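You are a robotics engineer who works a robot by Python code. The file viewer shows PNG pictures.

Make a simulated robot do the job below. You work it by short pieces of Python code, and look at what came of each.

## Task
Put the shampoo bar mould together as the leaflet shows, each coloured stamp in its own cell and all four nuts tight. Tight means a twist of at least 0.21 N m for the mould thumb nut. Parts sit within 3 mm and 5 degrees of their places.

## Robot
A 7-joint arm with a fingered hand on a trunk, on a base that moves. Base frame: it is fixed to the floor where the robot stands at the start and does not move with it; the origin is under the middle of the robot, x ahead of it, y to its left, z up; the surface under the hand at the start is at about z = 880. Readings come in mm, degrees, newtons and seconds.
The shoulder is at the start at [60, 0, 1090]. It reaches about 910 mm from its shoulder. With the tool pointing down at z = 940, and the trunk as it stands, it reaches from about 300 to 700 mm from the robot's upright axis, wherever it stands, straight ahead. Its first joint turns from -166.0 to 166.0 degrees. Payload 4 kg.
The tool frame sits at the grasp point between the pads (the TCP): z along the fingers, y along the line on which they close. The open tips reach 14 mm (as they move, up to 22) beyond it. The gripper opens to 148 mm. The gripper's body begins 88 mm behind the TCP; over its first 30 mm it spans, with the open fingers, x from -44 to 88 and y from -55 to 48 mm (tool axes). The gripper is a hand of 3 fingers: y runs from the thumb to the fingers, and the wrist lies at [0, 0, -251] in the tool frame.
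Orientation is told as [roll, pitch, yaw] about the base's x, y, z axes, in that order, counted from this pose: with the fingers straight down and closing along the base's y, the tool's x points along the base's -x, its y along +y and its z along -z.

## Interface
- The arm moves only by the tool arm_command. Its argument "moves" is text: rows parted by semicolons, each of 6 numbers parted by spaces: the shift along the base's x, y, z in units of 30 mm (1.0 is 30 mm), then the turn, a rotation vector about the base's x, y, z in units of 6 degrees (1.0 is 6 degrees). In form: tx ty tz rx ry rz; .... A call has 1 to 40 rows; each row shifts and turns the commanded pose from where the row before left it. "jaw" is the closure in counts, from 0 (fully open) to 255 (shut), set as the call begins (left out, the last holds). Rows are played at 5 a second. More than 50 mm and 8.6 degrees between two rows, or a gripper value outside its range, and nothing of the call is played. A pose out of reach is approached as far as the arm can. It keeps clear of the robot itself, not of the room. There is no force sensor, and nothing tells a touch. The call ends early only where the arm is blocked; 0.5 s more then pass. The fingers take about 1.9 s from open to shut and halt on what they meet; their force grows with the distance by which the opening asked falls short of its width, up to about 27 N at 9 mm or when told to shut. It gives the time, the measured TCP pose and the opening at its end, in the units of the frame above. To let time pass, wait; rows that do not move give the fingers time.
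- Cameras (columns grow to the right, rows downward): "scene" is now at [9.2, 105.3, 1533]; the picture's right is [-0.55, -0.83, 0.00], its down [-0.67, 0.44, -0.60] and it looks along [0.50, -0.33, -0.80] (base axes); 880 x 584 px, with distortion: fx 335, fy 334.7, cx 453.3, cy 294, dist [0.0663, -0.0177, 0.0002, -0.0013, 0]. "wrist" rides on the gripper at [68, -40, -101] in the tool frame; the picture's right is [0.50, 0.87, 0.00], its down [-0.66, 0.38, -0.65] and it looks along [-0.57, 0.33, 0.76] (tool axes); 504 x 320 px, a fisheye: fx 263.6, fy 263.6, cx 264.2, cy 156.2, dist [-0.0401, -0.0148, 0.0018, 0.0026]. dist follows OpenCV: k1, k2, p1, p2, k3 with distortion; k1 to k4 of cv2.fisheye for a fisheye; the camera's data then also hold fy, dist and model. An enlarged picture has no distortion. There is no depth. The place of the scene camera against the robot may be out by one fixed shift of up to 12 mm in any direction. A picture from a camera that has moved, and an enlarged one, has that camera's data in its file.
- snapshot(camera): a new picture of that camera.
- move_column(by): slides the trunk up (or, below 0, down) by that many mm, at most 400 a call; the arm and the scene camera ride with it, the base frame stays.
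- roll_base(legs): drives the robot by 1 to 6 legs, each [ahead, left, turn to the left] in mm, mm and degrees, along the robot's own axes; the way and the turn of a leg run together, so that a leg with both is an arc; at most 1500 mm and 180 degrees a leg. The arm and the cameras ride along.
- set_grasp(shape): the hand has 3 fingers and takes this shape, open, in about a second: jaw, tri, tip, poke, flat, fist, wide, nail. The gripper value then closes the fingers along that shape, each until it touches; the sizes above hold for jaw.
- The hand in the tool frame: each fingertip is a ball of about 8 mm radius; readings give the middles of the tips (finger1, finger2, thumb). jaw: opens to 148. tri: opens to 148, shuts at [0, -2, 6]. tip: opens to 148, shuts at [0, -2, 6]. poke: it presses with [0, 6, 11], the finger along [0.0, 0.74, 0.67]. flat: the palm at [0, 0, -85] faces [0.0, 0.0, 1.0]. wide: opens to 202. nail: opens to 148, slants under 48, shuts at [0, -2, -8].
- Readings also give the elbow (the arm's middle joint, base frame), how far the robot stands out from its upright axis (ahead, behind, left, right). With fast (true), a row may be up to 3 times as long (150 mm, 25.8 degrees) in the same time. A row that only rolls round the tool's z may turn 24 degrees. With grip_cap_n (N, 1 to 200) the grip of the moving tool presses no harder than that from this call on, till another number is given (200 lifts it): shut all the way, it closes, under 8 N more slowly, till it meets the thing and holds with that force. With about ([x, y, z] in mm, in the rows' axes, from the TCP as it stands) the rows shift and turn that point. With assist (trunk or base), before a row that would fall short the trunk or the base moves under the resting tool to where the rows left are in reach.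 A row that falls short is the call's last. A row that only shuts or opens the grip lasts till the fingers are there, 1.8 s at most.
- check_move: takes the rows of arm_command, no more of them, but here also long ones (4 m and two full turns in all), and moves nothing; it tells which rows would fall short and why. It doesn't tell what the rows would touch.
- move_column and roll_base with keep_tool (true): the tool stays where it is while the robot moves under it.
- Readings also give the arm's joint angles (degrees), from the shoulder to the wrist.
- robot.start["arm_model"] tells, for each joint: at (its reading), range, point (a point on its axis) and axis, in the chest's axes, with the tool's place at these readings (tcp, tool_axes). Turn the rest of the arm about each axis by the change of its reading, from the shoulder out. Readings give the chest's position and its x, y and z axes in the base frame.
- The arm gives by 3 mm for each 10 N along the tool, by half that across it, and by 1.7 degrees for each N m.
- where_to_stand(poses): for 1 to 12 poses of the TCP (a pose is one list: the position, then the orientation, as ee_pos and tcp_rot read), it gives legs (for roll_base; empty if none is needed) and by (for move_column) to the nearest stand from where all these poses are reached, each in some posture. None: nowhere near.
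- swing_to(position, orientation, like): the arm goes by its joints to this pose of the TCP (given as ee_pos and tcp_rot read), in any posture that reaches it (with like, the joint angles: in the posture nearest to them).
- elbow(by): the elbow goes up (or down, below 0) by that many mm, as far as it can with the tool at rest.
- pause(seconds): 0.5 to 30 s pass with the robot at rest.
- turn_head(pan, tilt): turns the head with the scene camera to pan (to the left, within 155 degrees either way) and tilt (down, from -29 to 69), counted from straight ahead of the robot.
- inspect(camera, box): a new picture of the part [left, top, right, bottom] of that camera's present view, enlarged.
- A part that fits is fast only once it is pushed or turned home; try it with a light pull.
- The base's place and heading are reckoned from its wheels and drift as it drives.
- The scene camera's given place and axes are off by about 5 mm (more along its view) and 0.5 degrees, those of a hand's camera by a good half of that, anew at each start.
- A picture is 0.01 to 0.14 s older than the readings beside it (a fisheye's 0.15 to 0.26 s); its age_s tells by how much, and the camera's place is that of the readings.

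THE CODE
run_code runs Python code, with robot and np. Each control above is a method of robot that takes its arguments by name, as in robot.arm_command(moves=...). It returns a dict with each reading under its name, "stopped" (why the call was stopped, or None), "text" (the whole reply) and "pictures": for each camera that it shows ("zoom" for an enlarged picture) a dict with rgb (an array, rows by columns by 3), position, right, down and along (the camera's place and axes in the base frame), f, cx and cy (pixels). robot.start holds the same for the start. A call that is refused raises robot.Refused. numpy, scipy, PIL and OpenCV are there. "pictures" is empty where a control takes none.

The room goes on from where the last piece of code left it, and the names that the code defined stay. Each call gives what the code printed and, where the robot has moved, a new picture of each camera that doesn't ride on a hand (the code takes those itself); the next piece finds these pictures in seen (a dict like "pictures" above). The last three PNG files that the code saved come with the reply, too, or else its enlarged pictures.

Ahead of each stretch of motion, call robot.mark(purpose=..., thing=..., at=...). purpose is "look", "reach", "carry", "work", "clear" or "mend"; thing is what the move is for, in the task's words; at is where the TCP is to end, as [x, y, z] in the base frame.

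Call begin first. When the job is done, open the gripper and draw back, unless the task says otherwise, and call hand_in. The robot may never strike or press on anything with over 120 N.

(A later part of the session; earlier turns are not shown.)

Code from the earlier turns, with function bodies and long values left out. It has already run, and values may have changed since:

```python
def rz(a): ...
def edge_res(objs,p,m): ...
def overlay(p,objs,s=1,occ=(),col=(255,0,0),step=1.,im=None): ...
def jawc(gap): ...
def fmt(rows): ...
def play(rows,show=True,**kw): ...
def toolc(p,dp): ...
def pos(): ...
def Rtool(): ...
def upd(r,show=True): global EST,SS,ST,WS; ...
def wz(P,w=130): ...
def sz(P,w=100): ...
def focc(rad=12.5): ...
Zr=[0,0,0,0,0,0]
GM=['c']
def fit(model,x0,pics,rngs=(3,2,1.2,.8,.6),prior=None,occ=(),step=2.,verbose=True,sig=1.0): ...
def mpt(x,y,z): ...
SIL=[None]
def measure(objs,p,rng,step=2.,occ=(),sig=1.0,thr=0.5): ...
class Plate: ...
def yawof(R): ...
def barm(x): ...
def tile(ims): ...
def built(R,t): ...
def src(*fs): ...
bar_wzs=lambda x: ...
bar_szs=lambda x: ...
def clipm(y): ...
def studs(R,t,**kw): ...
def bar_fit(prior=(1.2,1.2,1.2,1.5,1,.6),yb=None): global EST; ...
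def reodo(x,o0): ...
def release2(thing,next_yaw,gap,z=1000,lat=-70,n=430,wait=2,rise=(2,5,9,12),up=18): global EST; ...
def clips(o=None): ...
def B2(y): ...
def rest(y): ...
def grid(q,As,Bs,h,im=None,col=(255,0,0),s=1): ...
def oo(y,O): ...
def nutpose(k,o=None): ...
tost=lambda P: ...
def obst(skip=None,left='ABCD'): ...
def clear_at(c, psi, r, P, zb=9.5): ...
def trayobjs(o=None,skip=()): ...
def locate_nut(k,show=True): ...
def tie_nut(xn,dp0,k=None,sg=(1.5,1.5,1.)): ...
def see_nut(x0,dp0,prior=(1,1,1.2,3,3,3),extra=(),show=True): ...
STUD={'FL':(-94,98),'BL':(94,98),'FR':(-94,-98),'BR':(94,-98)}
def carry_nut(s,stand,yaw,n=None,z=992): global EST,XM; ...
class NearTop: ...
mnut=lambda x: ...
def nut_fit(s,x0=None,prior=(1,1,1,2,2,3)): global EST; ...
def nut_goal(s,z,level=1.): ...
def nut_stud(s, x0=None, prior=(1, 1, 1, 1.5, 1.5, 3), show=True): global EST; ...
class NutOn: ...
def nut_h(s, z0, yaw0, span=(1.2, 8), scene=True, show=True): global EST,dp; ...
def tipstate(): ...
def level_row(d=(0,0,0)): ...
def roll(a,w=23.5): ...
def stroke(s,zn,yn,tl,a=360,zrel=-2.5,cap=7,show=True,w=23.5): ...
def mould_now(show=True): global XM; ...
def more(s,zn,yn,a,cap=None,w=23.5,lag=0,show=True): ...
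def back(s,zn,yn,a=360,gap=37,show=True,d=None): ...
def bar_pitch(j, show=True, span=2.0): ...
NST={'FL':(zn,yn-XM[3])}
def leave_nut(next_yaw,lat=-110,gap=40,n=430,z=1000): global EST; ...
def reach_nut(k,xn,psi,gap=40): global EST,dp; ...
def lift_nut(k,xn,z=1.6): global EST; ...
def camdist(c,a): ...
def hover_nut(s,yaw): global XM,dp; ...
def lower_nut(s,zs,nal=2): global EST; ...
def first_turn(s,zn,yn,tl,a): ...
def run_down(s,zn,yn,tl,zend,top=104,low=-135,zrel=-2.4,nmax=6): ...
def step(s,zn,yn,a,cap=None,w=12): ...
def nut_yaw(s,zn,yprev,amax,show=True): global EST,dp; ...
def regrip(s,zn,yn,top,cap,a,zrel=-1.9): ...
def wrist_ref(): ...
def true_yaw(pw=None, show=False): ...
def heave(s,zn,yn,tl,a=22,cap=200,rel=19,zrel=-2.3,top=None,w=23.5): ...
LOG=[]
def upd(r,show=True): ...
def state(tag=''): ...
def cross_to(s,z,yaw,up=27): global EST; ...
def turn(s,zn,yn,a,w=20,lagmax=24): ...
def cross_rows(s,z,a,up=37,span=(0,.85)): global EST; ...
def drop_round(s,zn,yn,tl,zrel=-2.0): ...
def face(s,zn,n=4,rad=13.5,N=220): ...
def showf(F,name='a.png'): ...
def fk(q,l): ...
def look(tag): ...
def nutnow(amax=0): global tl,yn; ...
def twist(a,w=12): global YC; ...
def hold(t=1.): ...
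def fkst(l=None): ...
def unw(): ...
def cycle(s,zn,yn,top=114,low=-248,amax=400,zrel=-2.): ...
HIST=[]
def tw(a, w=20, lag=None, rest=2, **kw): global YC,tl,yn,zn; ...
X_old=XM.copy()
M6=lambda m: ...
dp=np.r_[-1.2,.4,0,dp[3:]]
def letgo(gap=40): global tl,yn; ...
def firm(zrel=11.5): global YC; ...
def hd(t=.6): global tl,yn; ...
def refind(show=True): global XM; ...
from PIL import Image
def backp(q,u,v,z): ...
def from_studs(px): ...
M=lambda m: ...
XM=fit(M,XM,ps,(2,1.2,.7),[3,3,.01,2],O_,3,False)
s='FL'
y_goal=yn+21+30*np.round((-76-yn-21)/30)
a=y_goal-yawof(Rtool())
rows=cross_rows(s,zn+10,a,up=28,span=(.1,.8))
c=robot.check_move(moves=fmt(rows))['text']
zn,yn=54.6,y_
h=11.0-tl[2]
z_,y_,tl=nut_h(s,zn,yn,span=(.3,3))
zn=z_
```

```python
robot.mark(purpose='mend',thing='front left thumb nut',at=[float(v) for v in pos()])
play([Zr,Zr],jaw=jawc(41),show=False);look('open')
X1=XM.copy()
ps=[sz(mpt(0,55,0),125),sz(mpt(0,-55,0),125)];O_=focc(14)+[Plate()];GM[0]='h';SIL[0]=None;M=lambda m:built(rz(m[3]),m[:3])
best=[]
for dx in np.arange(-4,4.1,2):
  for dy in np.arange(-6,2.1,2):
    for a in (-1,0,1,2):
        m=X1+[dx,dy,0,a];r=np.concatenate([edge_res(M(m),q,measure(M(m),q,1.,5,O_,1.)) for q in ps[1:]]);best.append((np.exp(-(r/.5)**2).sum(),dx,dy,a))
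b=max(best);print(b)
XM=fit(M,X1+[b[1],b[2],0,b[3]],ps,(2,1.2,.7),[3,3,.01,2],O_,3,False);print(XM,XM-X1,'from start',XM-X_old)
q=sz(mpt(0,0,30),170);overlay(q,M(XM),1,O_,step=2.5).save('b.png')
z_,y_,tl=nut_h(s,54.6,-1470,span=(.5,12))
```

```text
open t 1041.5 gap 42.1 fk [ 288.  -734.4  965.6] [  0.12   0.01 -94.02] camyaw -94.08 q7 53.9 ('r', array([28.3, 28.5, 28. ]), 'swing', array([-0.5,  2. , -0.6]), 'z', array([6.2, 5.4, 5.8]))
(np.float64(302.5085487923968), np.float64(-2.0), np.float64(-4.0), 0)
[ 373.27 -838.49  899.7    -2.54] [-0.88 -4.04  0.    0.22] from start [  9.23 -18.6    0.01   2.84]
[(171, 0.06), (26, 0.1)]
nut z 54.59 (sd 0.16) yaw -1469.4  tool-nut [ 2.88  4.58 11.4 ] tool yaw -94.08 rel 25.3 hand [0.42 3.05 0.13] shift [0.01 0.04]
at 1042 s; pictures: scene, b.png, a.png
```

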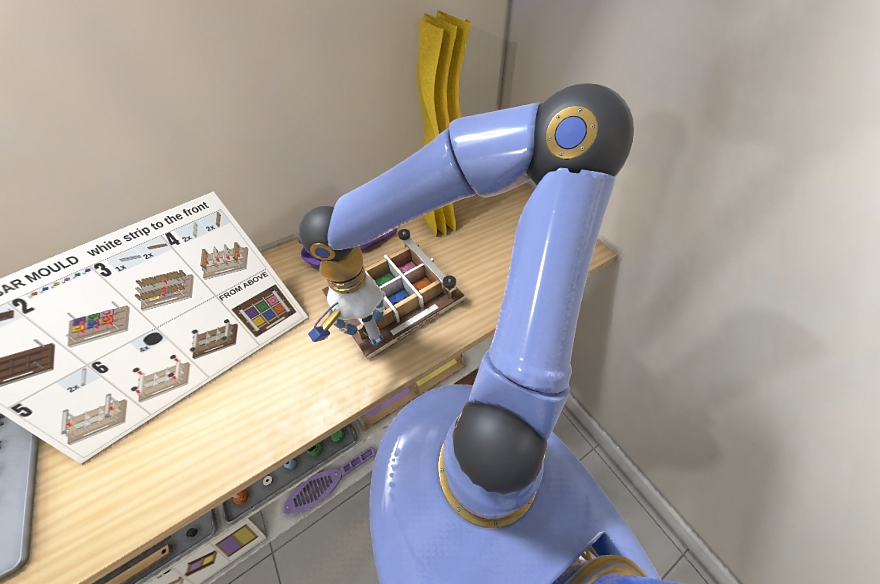

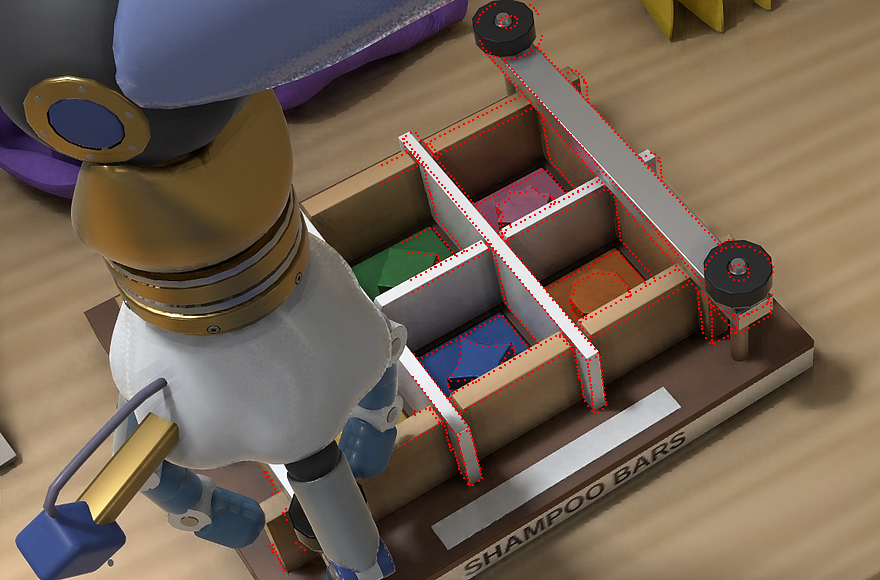

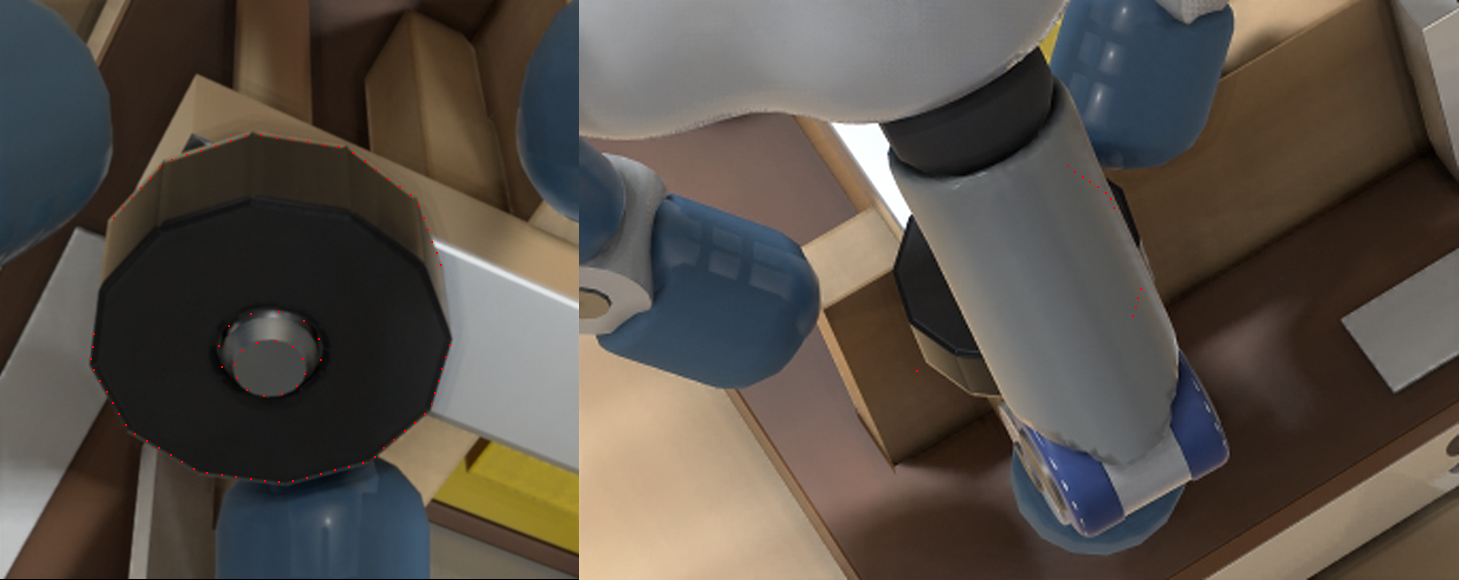

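```python
for l in LOG:
    if l.get('t',0)>780 and 'fingertips' in l:
        T=np.array(l['fingertips']);r=np.hypot(T[:,0],T[:,1])
        if r.mean()<24: print(l['t'],l['ee_pos'],l['tcp_rot'][2],l['finger_gap'],r.round(1),T[:,2],((np.degrees(np.arctan2(T[:,1],T[:,0]))-[30,150,270]+180)%360-180).round(0))
print([(h[0],h[1],round(h[2],1),round(h[3],2)) for h in HIST])
```

```text
783.0 [639.2, 26.4, 886.5] 13.4 26.6 [20.7 20.3 21. ] [-8.8 -9.  -9. ] [-0.  1. -2.]
784.5 [639.9, 25.4, 916.2] 13.4 27.7 [20.7 20.3 21. ] [-8.8 -9.  -9. ] [-0.  1. -2.]
787.6 [426.5, 41.3, 991.9] 80.4 26.6 [18.8 20.1 22.6] [-8.5 -8.3 -7.9] [-6.  5.  0.]
793.8 [326.2, -921.4, 991.8] 80.4 26.7 [18.8 20.7 21.5] [ -8.5 -10.3  -8.9] [-6.  2.  1.]
796.8 [460.6, -936.6, 972.5] 89.0 26.7 [18.8 20.1 20.8] [-8.5 -8.4 -8.9] [-6.  4. -1.]
798.3 [462.0, -935.1, 963.9] 89.0 26.7 [18.8 20.1 20.8] [-8.5 -8.4 -8.9] [-6.  4. -1.]
799.6 [461.9, -936.1, 958.0] 89.0 26.9 [18.8 20.1 20.8] [-8.5 -8.4 -8.9] [-6.  4. -1.]
803.6 [460.2, -936.4, 956.8] 118.8 27.0 [21.1 20.1 20.8] [-9.4 -8.4 -8.9] [-5.  4. -1.]
813.0 [460.5, -936.0, 953.0] 119.4 25.6 [19.5 18.9 22.8] [-7.8 -8.5 -8.3] [ 0.  1. -0.]
822.6 [461.3, -935.9, 954.3] 121.7 26.1 [20.8 20.3 20.9] [-7.6 -7.7 -8.5] [ 1. -1.  0.]
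831.6 [461.7, -936.2, 953.7] 124.5 26.6 [19.5 20.5 21.3] [-7.9 -8.7 -9.2] [ 1.  0. -1.]
849.7 [652.0, 207.6, 887.6] -90.2 27.4 [21.7 20.5 21. ] [-10.   -9.   -9.4] [-0.  2. -1.]
851.5 [651.3, 207.8, 914.9] -90.2 26.1 [22.1 19.1 20.8] [-8.5 -7.5 -8.1] [1. 4. 1.]
856.6 [378.4, 135.8, 992.0] 80.1 26.8 [22.7 19.1 21.5] [-8.7 -8.9 -9.4] [-1.  0.  2.]
863.5 [251.8, -902.8, 990.9] 80.1 26.6 [21.8 19.1 21.4] [-8.9 -8.9 -7.9] [-2.  0.  1.]
865.1 [262.4, -908.5, 975.7] 95.2 26.6 [21.8 19.1 20.3] [-8.9 -8.9 -9.2] [-2.  0. -0.]
867.4 [263.3, -908.9, 965.8] 95.1 26.6 [21.5 19.3 20.3] [-9.2 -8.3 -9.2] [-1. -1. -0.]
869.0 [262.3, -909.0, 959.8] 95.1 27.0 [20.1 19.6 20.3] [-10.2  -9.1  -9.2] [ 1.  0. -0.]
872.8 [261.8, -908.9, 957.2] 125.1 26.5 [20.7 19.3 20.3] [-9.4 -8.5 -9.2] [ 2.  1. -0.]
881.9 [262.3, -910.6, 955.7] 111.3 25.6 [20.4 20.9 21. ] [-7.5 -8.7 -9.6] [-3.  2.  0.]
891.1 [262.3, -909.0, 954.7] 112.0 26.0 [21.5 20.4 20.9] [-7.7 -9.1 -8.9] [ 3. -0. -0.]
900.9 [261.2, -910.5, 955.1] 112.1 26.3 [18.8 20.5 20.5] [-9.3 -7.9 -8. ] [-1. -2.  0.]
911.4 [262.3, -912.1, 966.0] 56.8 21.3 [17.9 22.4 19.5] [5.5 6.1 7.3] [ 1.  1. -1.]
913.7 [264.5, -907.7, 966.4] -112.7 21.4 [16.7 20.1 19.8] [5.1 4.9 7.2] [  2. -19.   0.]
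916.2 [261.5, -910.9, 966.5] -115.6 24.2 [20.9 20.3 19.4] [5.6 5.7 5.6] [ 1. -1. -1.]
917.2 [263.3, -909.3, 965.4] -155.5 22.3 [21.  21.8 18.6] [5.1 6.2 5.9] [-27.  -9.  -0.]
926.4 [266.2, -920.4, 966.4] -77.9 25.5 [21.4 19.8 20.7] [5.7 6.1 5.9] [ 2.  2. -1.]
927.4 [265.8, -920.1, 966.0] -95.8 25.6 [20.8 20.2 19.9] [6.8 4.8 5.5] [-5. -7.  1.]
928.1 [266.0, -919.9, 966.1] -95.6 24.8 [19.5 18.8 20.6] [6.1 4.6 6.6] [-7. -5.  1.]
928.9 [265.2, -919.2, 965.0] -105.7 24.8 [19.5 18.9 20. ] [6.1 5.  6.9] [-7. -2.  1.]
930.0 [265.3, -919.1, 965.0] -115.3 24.9 [19.5 19.5 20. ] [6.1 5.1 6.9] [-7. -3.  1.]
934.1 [267.0, -918.6, 965.5] -78.2 26.8 [19.6 19.8 21.4] [5.8 6.2 4.6] [ 1.  1. -0.]
934.7 [267.1, -918.7, 965.5] -78.2 26.3 [19.6 19.6 20. ] [5.8 5.1 5.4] [ 1. -1.  1.]
936.3 [265.8, -920.8, 965.9] -89.8 26.3 [19.5 19.5 20. ] [6.  4.5 5.4] [-6. -9.  1.]
937.1 [265.8, -920.4, 965.9] -89.7 25.9 [20.8 19.3 20. ] [5.8 4.8 5.4] [-2. -6.  1.]
937.7 [265.3, -919.7, 966.0] -89.7 26.3 [20.2 19.  19.1] [5.8 4.9 4.5] [ 0. -4.  0.]
938.4 [264.7, -918.5, 966.3] -93.7 26.3 [20.2 19.  19.1] [5.8 4.9 4.5] [ 0. -4.  0.]
940.0 [265.1, -919.4, 965.1] -99.5 26.5 [20.1 19.8 20.6] [4.5 4.9 5.2] [ 2. -3.  2.]
942.1 [264.8, -919.7, 965.1] -110.3 26.9 [19.1 19.4 20.6] [4.8 5.7 5.2] [-3. -3.  2.]
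954.2 [452.5, -935.6, 952.8] 41.1 25.5 [21.6 18.5 20.4] [-8.3 -8.7 -8.8] [0. 0. 3.]
956.1 [453.0, -935.3, 952.1] -68.5 24.3 [19.7 17.5 19.3] [ -8.1  -8.8 -10.6] [-4. -6.  1.]
956.6 [453.0, -935.3, 951.8] -68.3 23.6 [19.9 17.5 17.8] [ -9.2  -8.8 -10. ] [-7. -6.  1.]
958.9 [453.0, -935.5, 951.7] -84.3 23.6 [19.9 17.5 17.8] [ -9.2  -8.8 -10. ] [-7. -6.  1.]
961.2 [453.4, -936.1, 951.5] -96.2 23.8 [19.1 18.1 18.9] [ -8.  -10.  -10.1] [-4. -2. -2.]
964.3 [451.9, -936.4, 952.5] -111.1 23.5 [19.1 18.1 18.9] [ -8.  -10.  -10.1] [-4. -2. -2.]
966.2 [452.3, -935.7, 952.2] -120.5 23.8 [19.1 18.3 18.9] [ -8.   -9.2 -10.1] [-4. -2. -2.]
970.7 [452.4, -935.4, 951.8] -136.2 22.3 [17.7 17.4 17.3] [-8.7 -9.3 -9.9] [-1.  0. -1.]
971.3 [452.4, -935.5, 951.7] -136.2 20.8 [16.1 16.  17.3] [-8.9 -8.9 -9.9] [-3. -0. -1.]
975.0 [452.1, -935.6, 951.9] -166.3 20.2 [16.5 16.5 17.3] [-9.2 -9.2 -9.9] [-5. -6. -1.]
977.4 [452.2, -936.1, 951.1] -176.1 20.4 [16.6 16.  18.9] [-9.7 -9.1 -9.2] [11. -5.  0.]
988.3 [452.9, -935.3, 965.7] -147.2 24.9 [21.3 19.6 21.4] [6.1 7.  6. ] [-1. -1. -2.]
988.9 [453.0, -935.5, 965.4] -147.2 25.1 [19.2 18.6 21.4] [6.1 5.  6. ] [-1. -1. -2.]
990.7 [452.5, -935.7, 965.4] -157.4 24.5 [20.9 18.5 19.8] [5.2 4.6 5.3] [-8. -8. -1.]
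993.0 [452.8, -935.3, 965.2] -166.1 24.9 [19.7 19.3 19.8] [5.3 5.5 5.3] [-7. -6. -1.]
994.0 [452.8, -935.4, 965.2] -166.0 24.9 [19.7 18.3 19.8] [5.6 4.9 5.3] [-3. -0. -1.]
996.4 [449.8, -934.3, 967.5] -174.8 6.2 [ 9.5 10.   6.2] [-3.8  0.6  4. ] [117.  74.  -5.]
998.1 [450.8, -937.0, 987.9] -174.8 0.0 [5.8 7.5 8.2] [5.9 6.2 6.1] [11.  7. -1.]
1004.2 [465.4, -936.7, 965.4] -145.3 25.5 [20.5 20.4 20.1] [5.2 6.  6.1] [-1.  0.  1.]
1005.1 [465.4, -936.7, 965.2] -145.3 25.7 [20.1 19.1 20.1] [5.9 5.9 6.1] [ 1. -2.  1.]
1007.4 [464.6, -937.7, 964.5] -158.9 24.5 [20.3 19.7 19.1] [6.5 4.2 6.3] [-8. -9. -1.]
1009.1 [464.9, -937.4, 964.9] -161.6 24.7 [19.3 20.3 19.1] [5.9 5.1 6.3] [-1. -2. -1.]
1010.6 [466.2, -936.3, 964.6] -164.4 24.7 [19.6 20.4 19.1] [5.8 5.6 6.3] [-0. -4. -1.]
1020.8 [472.6, -742.6, 963.9] -27.3 25.7 [20.4 21.  20.2] [6.1 5.8 5.5] [-1. -0.  0.]
1021.4 [472.6, -742.6, 963.7] -27.4 25.8 [20.6 20.5 18.9] [5.1 5.2 5.4] [-1.  1.  2.]
1024.1 [473.9, -742.4, 964.8] -40.6 25.5 [20.5 19.4 18.9] [4.5 5.2 5.4] [-8. -9.  2.]
1026.0 [473.1, -742.7, 964.1] -44.5 25.5 [20.1 18.8 18.9] [5.5 5.2 5.4] [-5. -5.  2.]
1026.7 [473.0, -742.6, 964.2] -44.3 25.5 [20.5 19.9 18.9] [5.9 6.3 5.4] [-0. -3.  2.]
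1034.6 [286.6, -734.0, 965.3] -70.4 22.9 [16.9 16.4 18.4] [6.  4.8 5.2] [-4.  1.  2.]
1035.3 [286.5, -733.9, 965.0] -70.4 23.2 [15.8 16.2 16.9] [5.8 3.8 3.4] [-1. -2. -0.]
1038.1 [286.5, -734.1, 965.1] -80.0 22.1 [15.5 15.5 17. ] [5.5 3.9 5. ] [-4.  1.  0.]
1040.2 [287.1, -733.7, 965.8] -94.3 21.1 [11.5 18.2 18.5] [3.6 5.2 4.8] [-30. -10.   1.]
[('FR', 913.7, np.float64(-1421.8), np.float64(-0.06)), ('FR', 917.2, np.float64(-1423.0), np.float64(0.26)), ('FR', 927.4, np.float64(-1422.1), np.float64(0.21)), ('FR', 928.9, np.float64(-1435.3), np.float64(0.34)), ('FR', 930.0, np.float64(-1443.1), np.float64(0.6)), ('FR', 936.3, np.float64(-1443.2), np.float64(0.23)), ('FR', 938.4, np.float64(-1450.0), np.float64(0.59)), ('FR', 940.0, np.float64(-1455.6), np.float64(0.59)), ('FR', 942.1, np.float64(-1464.8), np.float64(0.83)), ('BR', 956.1, np.float64(-1332.9), np.float64(0.43)), ('BR', 958.9, np.float64(-1349.5), np.float64(0.69)), ('BR', 961.2, np.float64(-1362.1), np.float64(0.56)), ('BR', 964.3, np.float64(-1375.8), np.float64(0.71)), ('BR', 966.2, np.float64(-1384.3), np.float64(0.36)), ('BR', 975.0, np.float64(-1399.0), np.float64(0.32)), ('BR', 977.4, np.float64(-1399.4), np.float64(0.3)), ('BR', 990.7, np.float64(-1398.8), np.float64(0.83)), ('BR', 993.0, np.float64(-1398.9), np.float64(1.01)), ('BR', 996.4, np.float64(-1405.8), np.float64(0.32)), ('BR', 1007.4, np.float64(-1395.7), np.float64(0.39)), ('BR', 1009.1, np.float64(-1396.1), np.float64(0.69)), ('BR', 1010.6, np.float64(-1396.3), np.float64(0.87)), ('BL', 1024.1, np.float64(-1516.9), np.float64(0.58)), ('BL', 1026.0, np.float64(-1517.1), np.float64(0.8)), ('FL', 1038.1, np.float64(-1468.5), np.float64(0.15)), ('FL', 1040.2, np.float64(-1470.6), np.float64(0.02))]
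at 1042 s; pictures: none, as the robot has not moved
```

```python
for l in LOG:
    if (615<l.get('t',0)<780 or 950<l.get('t',0)<980) and 'fingertips' in l and l['ee_pos'][1]<-600:
        T=np.array(l['fingertips']);r=np.hypot(T[:,0],T[:,1])
        print(l['t'],l['ee_pos'],l['tcp_rot'][2],l['finger_gap'],r.round(1),T[:,2],'DEEP' if r.mean()<18 else '')
```

```text
717.5 [298.6, -718.6, 968.4] -71.5 37.8 [27.3 26.  26.8] [-7.8 -7.4 -9.8] 
718.8 [298.0, -720.8, 952.5] -71.6 37.8 [27.3 26.  26.8] [-7.8 -7.4 -9.8] 
720.0 [297.9, -719.2, 952.4] -71.6 24.8 [19.1 19.4 19. ] [-9.4 -8.6 -9.1] 
720.9 [297.6, -719.4, 952.2] -95.4 23.9 [19.9 19.  18.9] [-8.7 -8.1 -8.9] 
722.9 [297.8, -719.0, 952.4] -155.4 24.0 [19.9 19.  18.9] [-8.7 -8.1 -8.9] 
724.1 [297.5, -719.3, 952.4] 159.4 24.0 [19.7 19.  18.6] [-9.1 -8.1 -9.2] 
724.8 [297.4, -720.5, 951.7] 147.6 23.7 [19.7 19.  18.6] [-9.1 -8.1 -9.2] 
725.5 [297.5, -720.4, 951.6] 135.9 23.7 [19.7 19.  18.6] [-9.1 -8.1 -9.2] 
726.4 [297.8, -720.3, 951.4] 122.2 23.7 [19.7 19.  18.6] [-9.1 -8.1 -9.2] 
727.3 [298.7, -721.8, 950.7] 104.1 23.8 [17.1 20.8 18.4] [-9.4 -9.5 -9.6] 
728.9 [297.7, -718.4, 954.1] 103.7 37.0 [27.2 27.2 26.3] [-8.4 -8.3 -8.5] 
735.4 [486.1, -736.5, 969.0] -94.2 37.1 [27.2 26.5 26.3] [-8.4 -7.3 -8.5] 
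736.7 [486.1, -736.5, 950.4] -94.2 37.1 [27.2 26.5 26.3] [-8.4 -7.3 -8.5] 
738.2 [484.8, -736.3, 950.9] -94.1 19.4 [17.3 14.6 16.4] [-10.   -9.5 -10.5] DEEP
739.3 [486.0, -737.9, 951.1] -103.9 18.8 [16.6 14.5 16.4] [ -8.7  -9.5 -10.5] DEEP
740.2 [486.1, -735.9, 950.9] -111.9 17.8 [15.9 15.7 16.2] [-9.4 -8.6 -9. ] DEEP
741.7 [486.7, -736.8, 951.7] -111.5 18.6 [15.2 16.6 18.2] [-10.3  -8.8  -8.9] DEEP
742.2 [484.2, -740.9, 951.2] -111.8 13.3 [15.6 12.6 15.3] [-12.7 -10.8  -9. ] DEEP
744.6 [485.8, -737.9, 949.8] -112.1 38.5 [26.6 26.5 26. ] [-7.4 -8.3 -8. ] 
746.0 [485.3, -735.9, 951.3] -59.0 38.2 [26.6 26.5 26. ] [-7.4 -8.3 -8. ] 
747.5 [485.8, -735.6, 949.9] -59.1 21.5 [16.6 15.7 17.4] [-10.3  -9.1 -10.7] DEEP
748.5 [486.2, -736.4, 950.6] -68.1 18.7 [16.  16.  15.6] [-9.7 -9.6 -9.5] DEEP
749.4 [485.9, -736.3, 950.7] -77.1 18.3 [16.5 14.9 15.6] [-9.  -9.7 -9.5] DEEP
749.9 [485.8, -736.4, 950.7] -77.2 18.2 [16.5 14.9 15.6] [-9.  -9.7 -9.5] DEEP
751.2 [486.2, -733.6, 949.8] -103.3 16.0 [12.7 18.3 15.2] [-10.8  -9.4  -9.1] DEEP
752.2 [485.4, -733.9, 951.2] -103.3 15.0 [14.4 17.8 16.2] [-9.3 -8.7 -9.1] DEEP
753.9 [485.3, -734.3, 951.8] -103.3 16.9 [15.5 19.2 15.7] [-8.5 -8.  -7.8] DEEP
756.2 [485.0, -737.2, 951.4] -103.3 37.4 [26.5 26.5 27.3] [-8.1 -8.6 -9.4] 
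757.9 [485.4, -736.9, 951.3] -19.6 37.2 [26.5 26.5 27. ] [-8.1 -8.6 -8.2] 
759.4 [485.1, -737.6, 950.8] -19.7 22.2 [20.4 18.4 18.8] [-8.2 -8.1 -8.7] 
760.7 [485.2, -736.2, 951.2] -31.1 19.0 [18. 16. 17.] [-10.1  -8.9  -9.3] DEEP
761.6 [485.0, -735.9, 951.3] -35.3 18.7 [16.8 16.  16.7] [-10.1  -8.9  -7.9] DEEP
762.5 [485.3, -736.5, 951.2] -45.2 18.7 [17.8 15.8 16.6] [-9.9 -9.1 -9.1] DEEP
763.5 [485.3, -736.4, 951.0] -45.3 18.9 [18.3 15.8 16.6] [-10.1  -9.1  -9.1] DEEP
766.0 [485.6, -735.7, 952.0] -65.4 18.4 [17.8 16.4 17.6] [-9.1 -8.9 -7.9] DEEP
767.8 [486.0, -736.1, 950.7] -65.4 36.5 [26.4 26.4 26.9] [-8.5 -8.4 -7.4] 
771.8 [355.4, -742.4, 1000.0] 18.2 39.7 [27.9 29.  28.5] [-7.4 -8.4 -8. ] 
951.4 [453.1, -935.7, 967.7] 41.1 38.1 [27.1 26.9 27.6] [-8.1 -8.8 -7.2] 
952.7 [453.0, -935.6, 953.3] 41.1 38.1 [27.1 26.9 27.6] [-8.1 -8.8 -7.2] 
954.2 [452.5, -935.6, 952.8] 41.1 25.5 [21.6 18.5 20.4] [-8.3 -8.7 -8.8] 
956.1 [453.0, -935.3, 952.1] -68.5 24.3 [19.7 17.5 19.3] [ -8.1  -8.8 -10.6] 
956.6 [453.0, -935.3, 951.8] -68.3 23.6 [19.9 17.5 17.8] [ -9.2  -8.8 -10. ] 
958.9 [453.0, -935.5, 951.7] -84.3 23.6 [19.9 17.5 17.8] [ -9.2  -8.8 -10. ] 
961.2 [453.4, -936.1, 951.5] -96.2 23.8 [19.1 18.1 18.9] [ -8.  -10.  -10.1] 
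964.3 [451.9, -936.4, 952.5] -111.1 23.5 [19.1 18.1 18.9] [ -8.  -10.  -10.1] 
966.2 [452.3, -935.7, 952.2] -120.5 23.8 [19.1 18.3 18.9] [ -8.   -9.2 -10.1] 
968.2 [454.0, -935.4, 953.3] -120.7 38.7 [26.8 27.  26.4] [-9.3 -8.  -7.8] 
969.3 [452.3, -935.1, 952.2] -136.3 38.7 [26.8 27.  26.4] [-9.3 -8.  -7.8] 
970.7 [452.4, -935.4, 951.8] -136.2 22.3 [17.7 17.4 17.3] [-8.7 -9.3 -9.9] DEEP
971.3 [452.4, -935.5, 951.7] -136.2 20.8 [16.1 16.  17.3] [-8.9 -8.9 -9.9] DEEP
975.0 [452.1, -935.6, 951.9] -166.3 20.2 [16.5 16.5 17.3] [-9.2 -9.2 -9.9] DEEP
977.4 [452.2, -936.1, 951.1] -176.1 20.4 [16.6 16.  18.9] [-9.7 -9.1 -9.2] DEEP
978.8 [450.7, -934.7, 951.1] -176.4 38.1 [26.4 26.  26.9] [-8.8 -8.8 -8.1]
at 1042 s; pictures: none, as the robot has not moved
```

```python
q=sz(mpt(0,0,30),170)
ps=[sz(mpt(0,-55,0),125)];O_=focc(30)+[Plate()];GM[0]='h';SIL[0]=None
best=[]
for dx in np.arange(-3,4.1,1):
  for dy in np.arange(-2,4.1,1):
    for a in (-.5,0,.5,1,1.5):
        m=XM+[dx,dy,0,a];r=np.concatenate([edge_res(M(m),p_,measure(M(m),p_,.8,6,O_,1.)) for p_ in ps]);best.append((np.exp(-(r/.4)**2).sum(),dx,dy,a))
b=sorted(best)[-4:];print(b);b=b[-1]
XM=fit(M,XM+[b[1],b[2],0,b[3]],ps,(1.2,.7,.5),[3,3,.01,2],O_,3,False);print(XM,XM-X1,'from start',XM-X_old)
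overlay(q,M(XM),1,focc(14)+[Plate()],step=2.5).save('b.png')
z_,y_,tl=nut_h(s,54.5,-1469.4,span=(.5,5),scene=False)
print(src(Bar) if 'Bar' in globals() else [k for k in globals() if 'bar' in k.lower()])
```

```text
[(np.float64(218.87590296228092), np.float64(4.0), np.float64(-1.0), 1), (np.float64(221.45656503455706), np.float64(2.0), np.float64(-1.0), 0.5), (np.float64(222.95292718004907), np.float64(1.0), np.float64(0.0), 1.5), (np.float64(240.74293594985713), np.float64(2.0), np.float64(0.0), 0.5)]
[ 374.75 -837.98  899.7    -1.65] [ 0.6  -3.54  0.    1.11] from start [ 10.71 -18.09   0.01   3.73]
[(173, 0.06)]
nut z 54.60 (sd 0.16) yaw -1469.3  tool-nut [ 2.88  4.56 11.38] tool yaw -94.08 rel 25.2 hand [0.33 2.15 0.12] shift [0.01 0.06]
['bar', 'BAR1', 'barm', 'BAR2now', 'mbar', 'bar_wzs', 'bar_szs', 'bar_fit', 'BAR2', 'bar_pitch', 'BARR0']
at 1042 s; pictures: b.png, a.png
```

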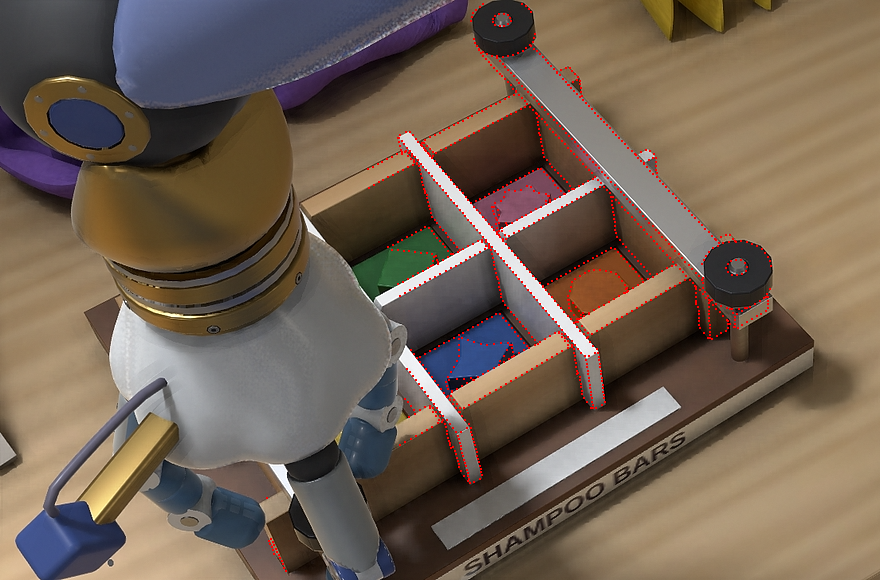

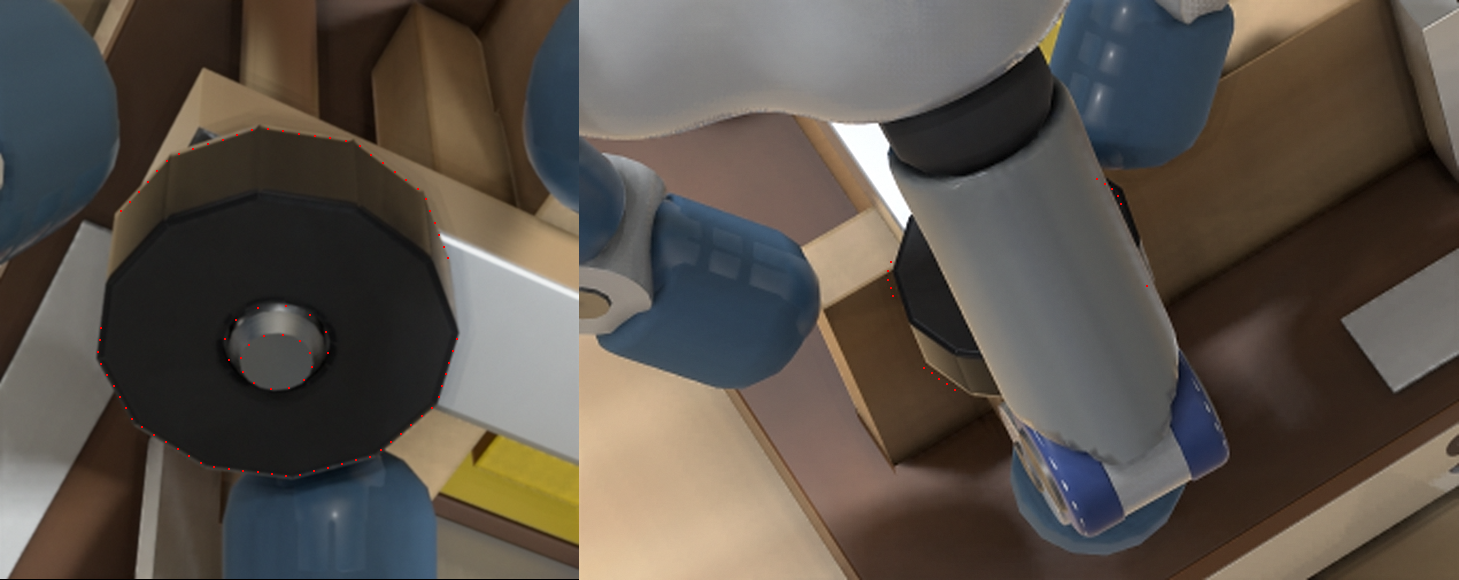

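```python
zn,yn=54.55,y_
robot.mark(purpose='work',thing='front left thumb nut',at=[float(v) for v in mpt(*STUD[s],zn+10.6)])
d=np.r_[-tl[:2],10.5-tl[2]];a=-70.5-yawof(Rtool())
play([np.r_[d*.45,0,0,a*.08],np.r_[d*.45,0,0,a*.3],np.r_[d*.1,0,0,a*.34],[0,0,0,0,0,a*.28],Zr,Zr],show=False);look('back')
z_,y_,tl=nut_h(s,zn,yn,span=(.3,3))
if abs(tl[0])<1.5 and abs(tl[1])<1.5 and 9.7<tl[2]<11.5:
    YC=fkst()[1][2];play([Zr,Zr,Zr],jaw=255,grip_cap_n=7,show=False);look('light')
```

```text
back t 1043.0 gap 42.1 fk [ 284.5 -739.3  964.9] [ -0.03  -0.07 -70.57] camyaw -70.58 q7 34.6 ('r', array([27.9, 28.5, 28. ]), 'swing', array([ 0.2,  2. , -0.6]), 'z', array([6.3, 5.4, 5.8]))
[(171, 0.04), (162, 0.07)]
nut z 54.64 (sd 0.12) yaw -1469.4  tool-nut [-0.77 -0.02 11.04] tool yaw -70.57 rel 18.9 hand [-0.34  0.64  0.33] shift [-0.   -0.69]
light t 1044.7 gap 22.7 fk [ 285.  -738.2  966.4] [  0.14   0.08 -70.71] camyaw -70.65 q7 34.6 ('r', array([17.4, 23.6, 22.6]), 'swing', array([1.9, 3.5, 2. ]), 'z', array([7.3, 6.1, 6. ]))
at 1045 s; pictures: scene, a.png
```

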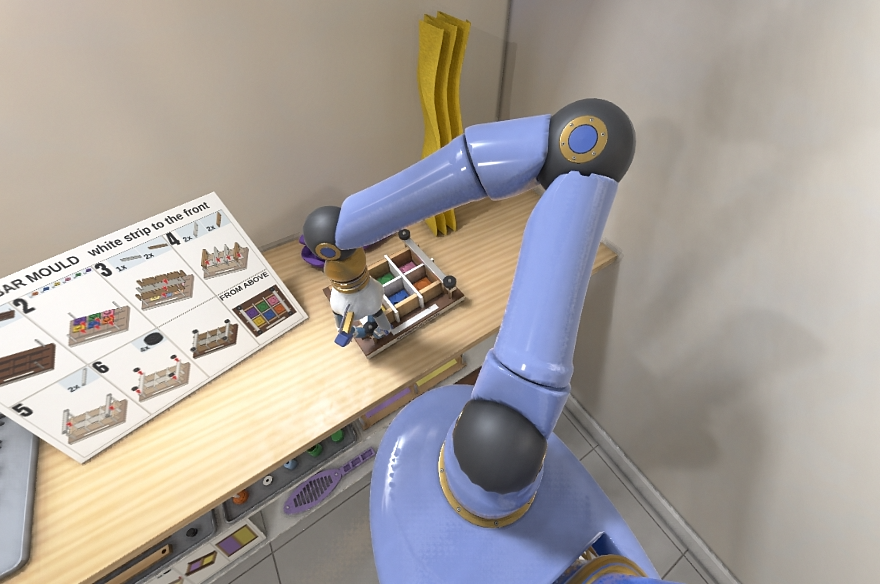

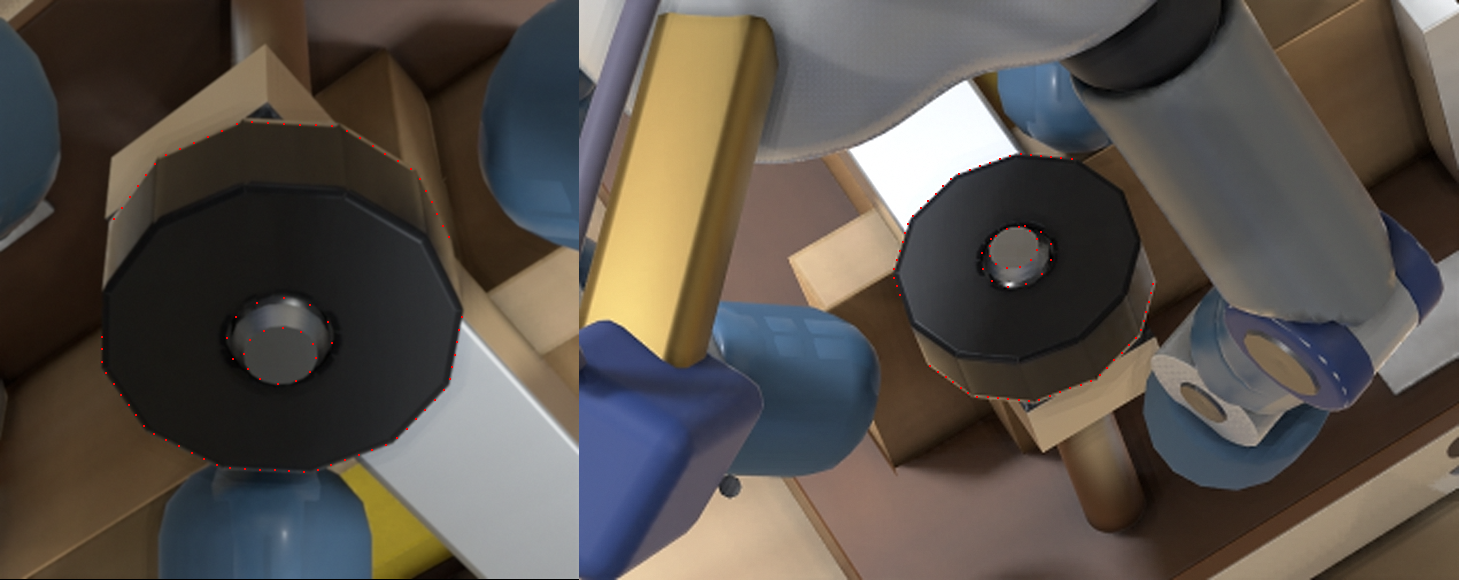

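```python
EST=toolc(WS,dp);Pn=mpt(*STUD[s],zn+3)
tile([Image.fromarray(wz(Pn,110)['rgb']),Image.fromarray(sz(Pn,40)['rgb'])]).save('a.png')
import inspect as _i
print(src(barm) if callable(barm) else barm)
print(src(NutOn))
r=robot.snapshot(camera='wrist');print({k:v for k,v in r.items() if k not in('pictures',)})
```

```text
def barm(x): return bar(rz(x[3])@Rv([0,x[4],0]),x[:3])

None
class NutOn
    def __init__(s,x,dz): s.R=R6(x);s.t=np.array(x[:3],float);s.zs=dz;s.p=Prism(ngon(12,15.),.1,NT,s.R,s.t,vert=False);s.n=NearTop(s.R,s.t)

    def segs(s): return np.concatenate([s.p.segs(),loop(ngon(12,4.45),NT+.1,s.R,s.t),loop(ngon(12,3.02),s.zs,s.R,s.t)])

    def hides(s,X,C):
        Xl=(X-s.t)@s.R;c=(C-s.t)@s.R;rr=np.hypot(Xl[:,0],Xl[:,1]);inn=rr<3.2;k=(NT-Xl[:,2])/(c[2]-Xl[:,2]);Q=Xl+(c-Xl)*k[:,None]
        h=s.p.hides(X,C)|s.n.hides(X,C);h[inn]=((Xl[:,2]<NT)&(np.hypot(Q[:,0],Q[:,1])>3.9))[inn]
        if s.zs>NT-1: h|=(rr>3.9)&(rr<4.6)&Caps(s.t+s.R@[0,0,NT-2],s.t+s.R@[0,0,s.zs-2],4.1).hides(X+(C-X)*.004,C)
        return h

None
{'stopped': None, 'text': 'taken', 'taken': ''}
at 1045 s; pictures: a.png
```

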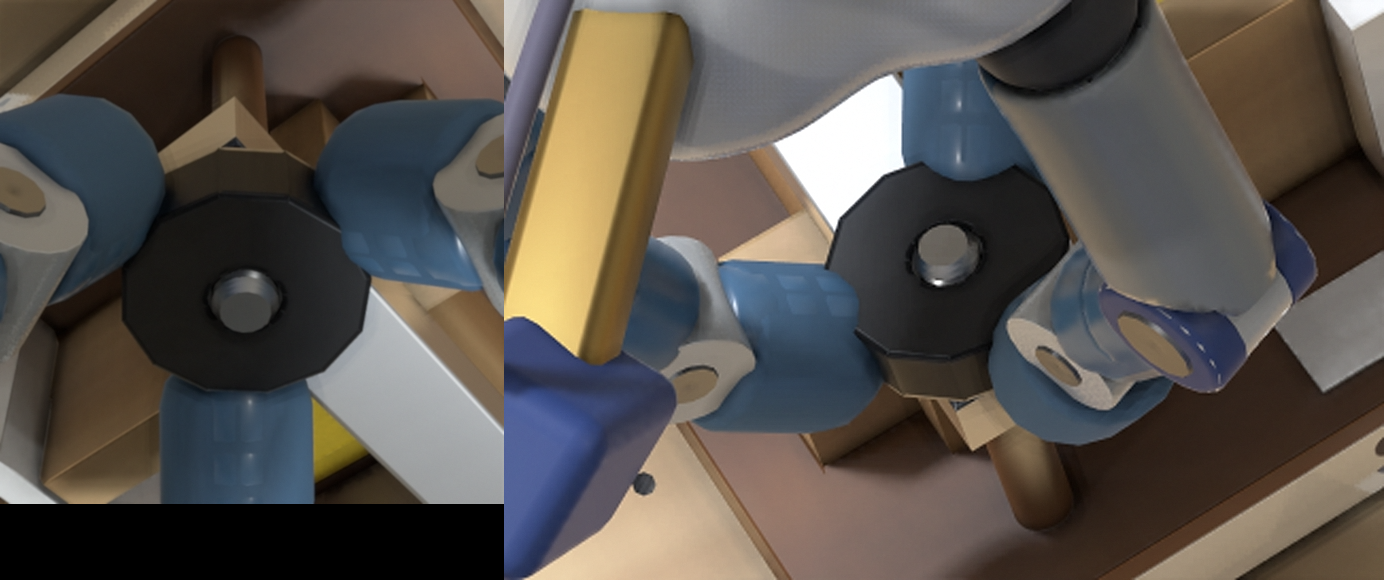

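```python
upd(robot.pause(seconds=.5),False);look('settled')
EST=toolc(WS,dp);tile([Image.fromarray(wz(Pn,110)['rgb']),Image.fromarray(sz(Pn,40)['rgb'])]).save('a.png')
```

```text
settled t 1045.6 gap 20.7 fk [ 284.5 -738.3  966.2] [  0.    -0.08 -70.69] camyaw -70.63 q7 34.7 ('r', array([15.7, 18. , 16.8]), 'swing', array([-0.7,  3.3,  0.3]), 'z', array([6.6, 5. , 5.2]))
at 1046 s; pictures: scene, a.png
```

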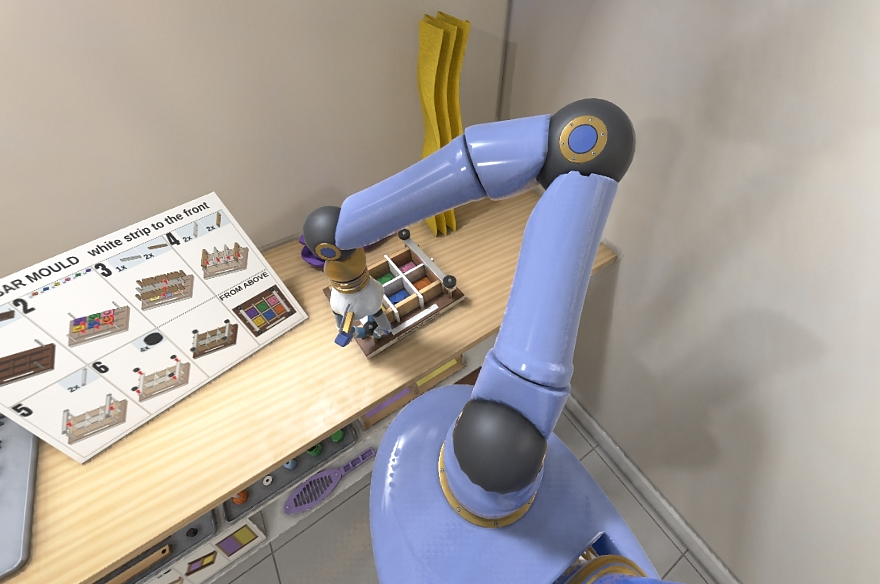

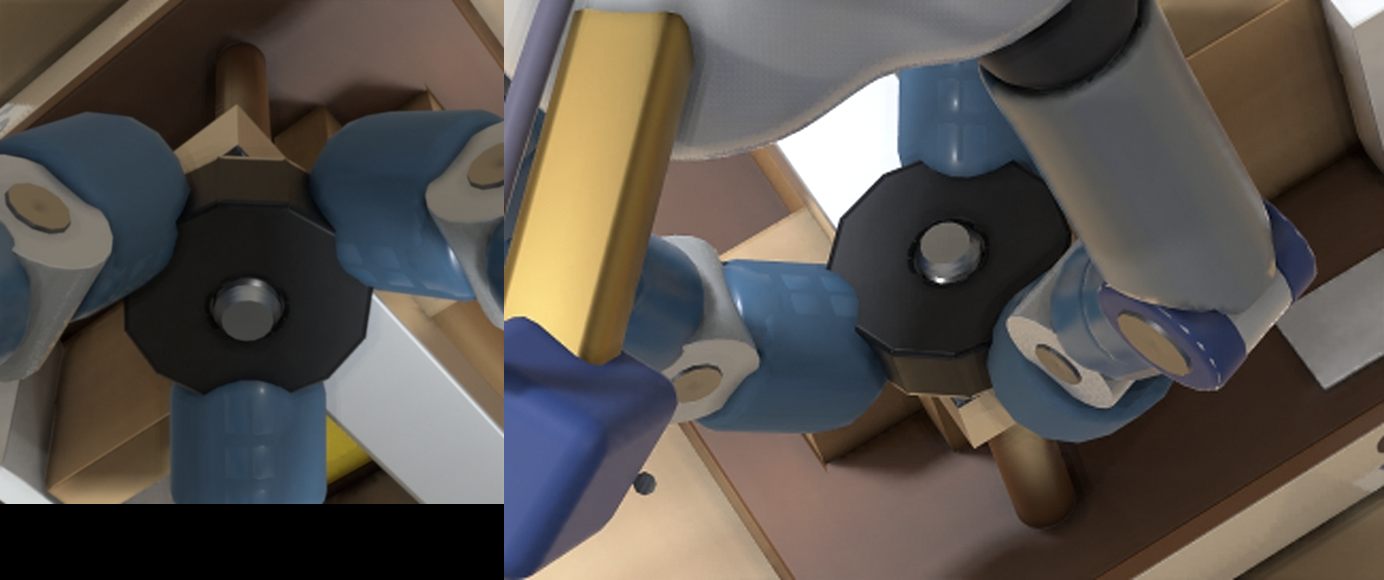

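```python
robot.mark(purpose='mend',thing='front left thumb nut',at=[float(v) for v in pos()])
play([Zr,Zr,Zr]+roll(-25,9)+[Zr,Zr],jaw=jawc(41),show=False);look('back')
z_,y_,tl=nut_h(s,zn,yn,span=(.3,5),scene=False);yn=y_
if abs(tl[0])<1.3 and abs(tl[1])<1.3 and 9.7<tl[2]<12:
    YC=fkst()[1][2];play([Zr,Zr,Zr,Zr],jaw=255,grip_cap_n=7,show=False);look('light')
    EST=toolc(WS,dp);tile([Image.fromarray(wz(Pn,110)['rgb']),Image.fromarray(sz(Pn,40)['rgb'])]).save('b.png')
```

```text
back t 1048.6 gap 41.9 fk [ 283.8 -738.6  964.8] [ -0.1   -0.32 -95.52] camyaw -95.70 q7 55.2 ('r', array([29.2, 28.2, 28.3]), 'swing', array([0.7, 1. , 0.6]), 'z', array([5.9, 5.8, 4.7]))
[(173, 0.06)]
nut z 54.59 (sd 0.16) yaw -1467.0  tool-nut [-1.24  1.4  10.2 ] tool yaw -95.70 rel 21.3 hand [-1.42  2.5   1.1 ] shift [ 0.07 -0.12]
at 1049 s; pictures: scene, a.png
```

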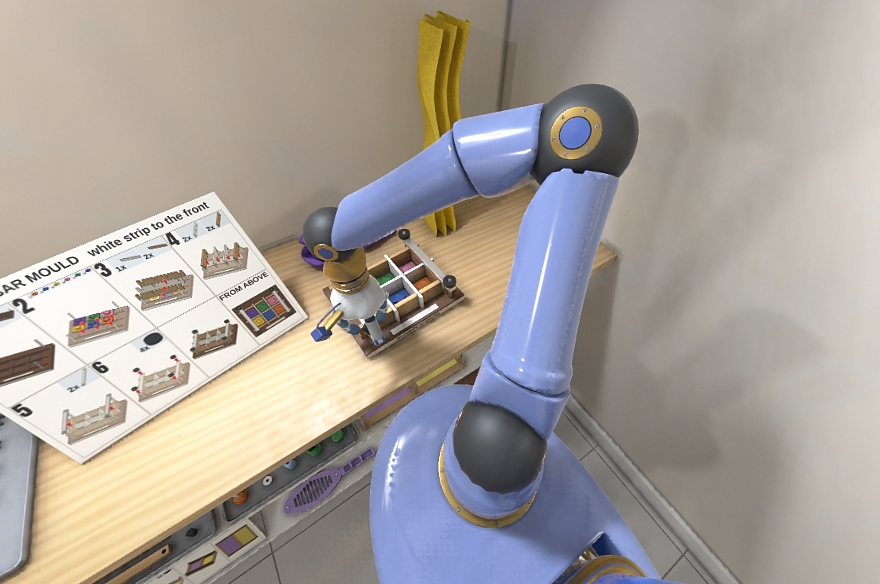

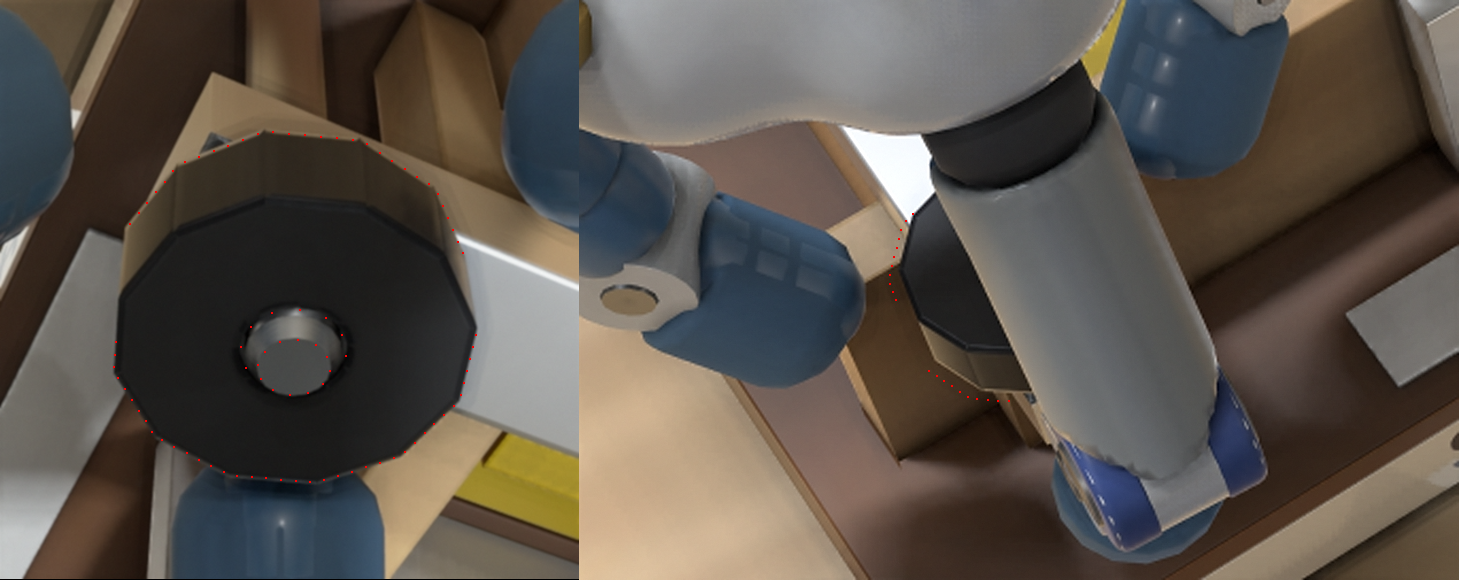

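```python
robot.mark(purpose='work',thing='front left thumb nut',at=[float(v) for v in pos()-tl+[0,0,11]])
d=np.r_[-tl[:2],10.9-tl[2]]
play([np.r_[d*.6,0,0,0],np.r_[d*.4,0,0,0],Zr,Zr,Zr],jaw=255,grip_cap_n=5,show=False);look('light')
upd(robot.pause(seconds=.6),False);look('settled');YC=fkst()[1][2]
z_,y_,tl=nut_yaw(s,zn,yn,0)
```

```text
light t 1050.0 gap 24.2 fk [ 284.7 -739.6  965.3] [ -0.14  -0.2  -95.59] camyaw -95.62 q7 54.9 ('r', array([20.8, 20.3, 20.5]), 'swing', array([-1. ,  3.3, -0.6]), 'z', array([6.4, 5.6, 5.9]))
settled t 1050.6 gap 24.1 fk [ 284.8 -740.2  965.3] [ -0.14  -0.2  -95.69] camyaw -95.62 q7 54.9 ('r', array([20.8, 20.3, 20.5]), 'swing', array([-1. ,  3.3, -0.6]), 'z', array([6.4, 5.6, 5.9]))
nut z 54.52 yaw -1467.1 rel 21.5 tool-nut [-0.6   0.48 11.64] [(90, np.float64(0.4)), (105, np.float64(2.9)), (105, np.float64(2.9)), (105, np.float64(2.9)), (63, np.float64(10.6))]
at 1051 s; pictures: scene, a.png
```

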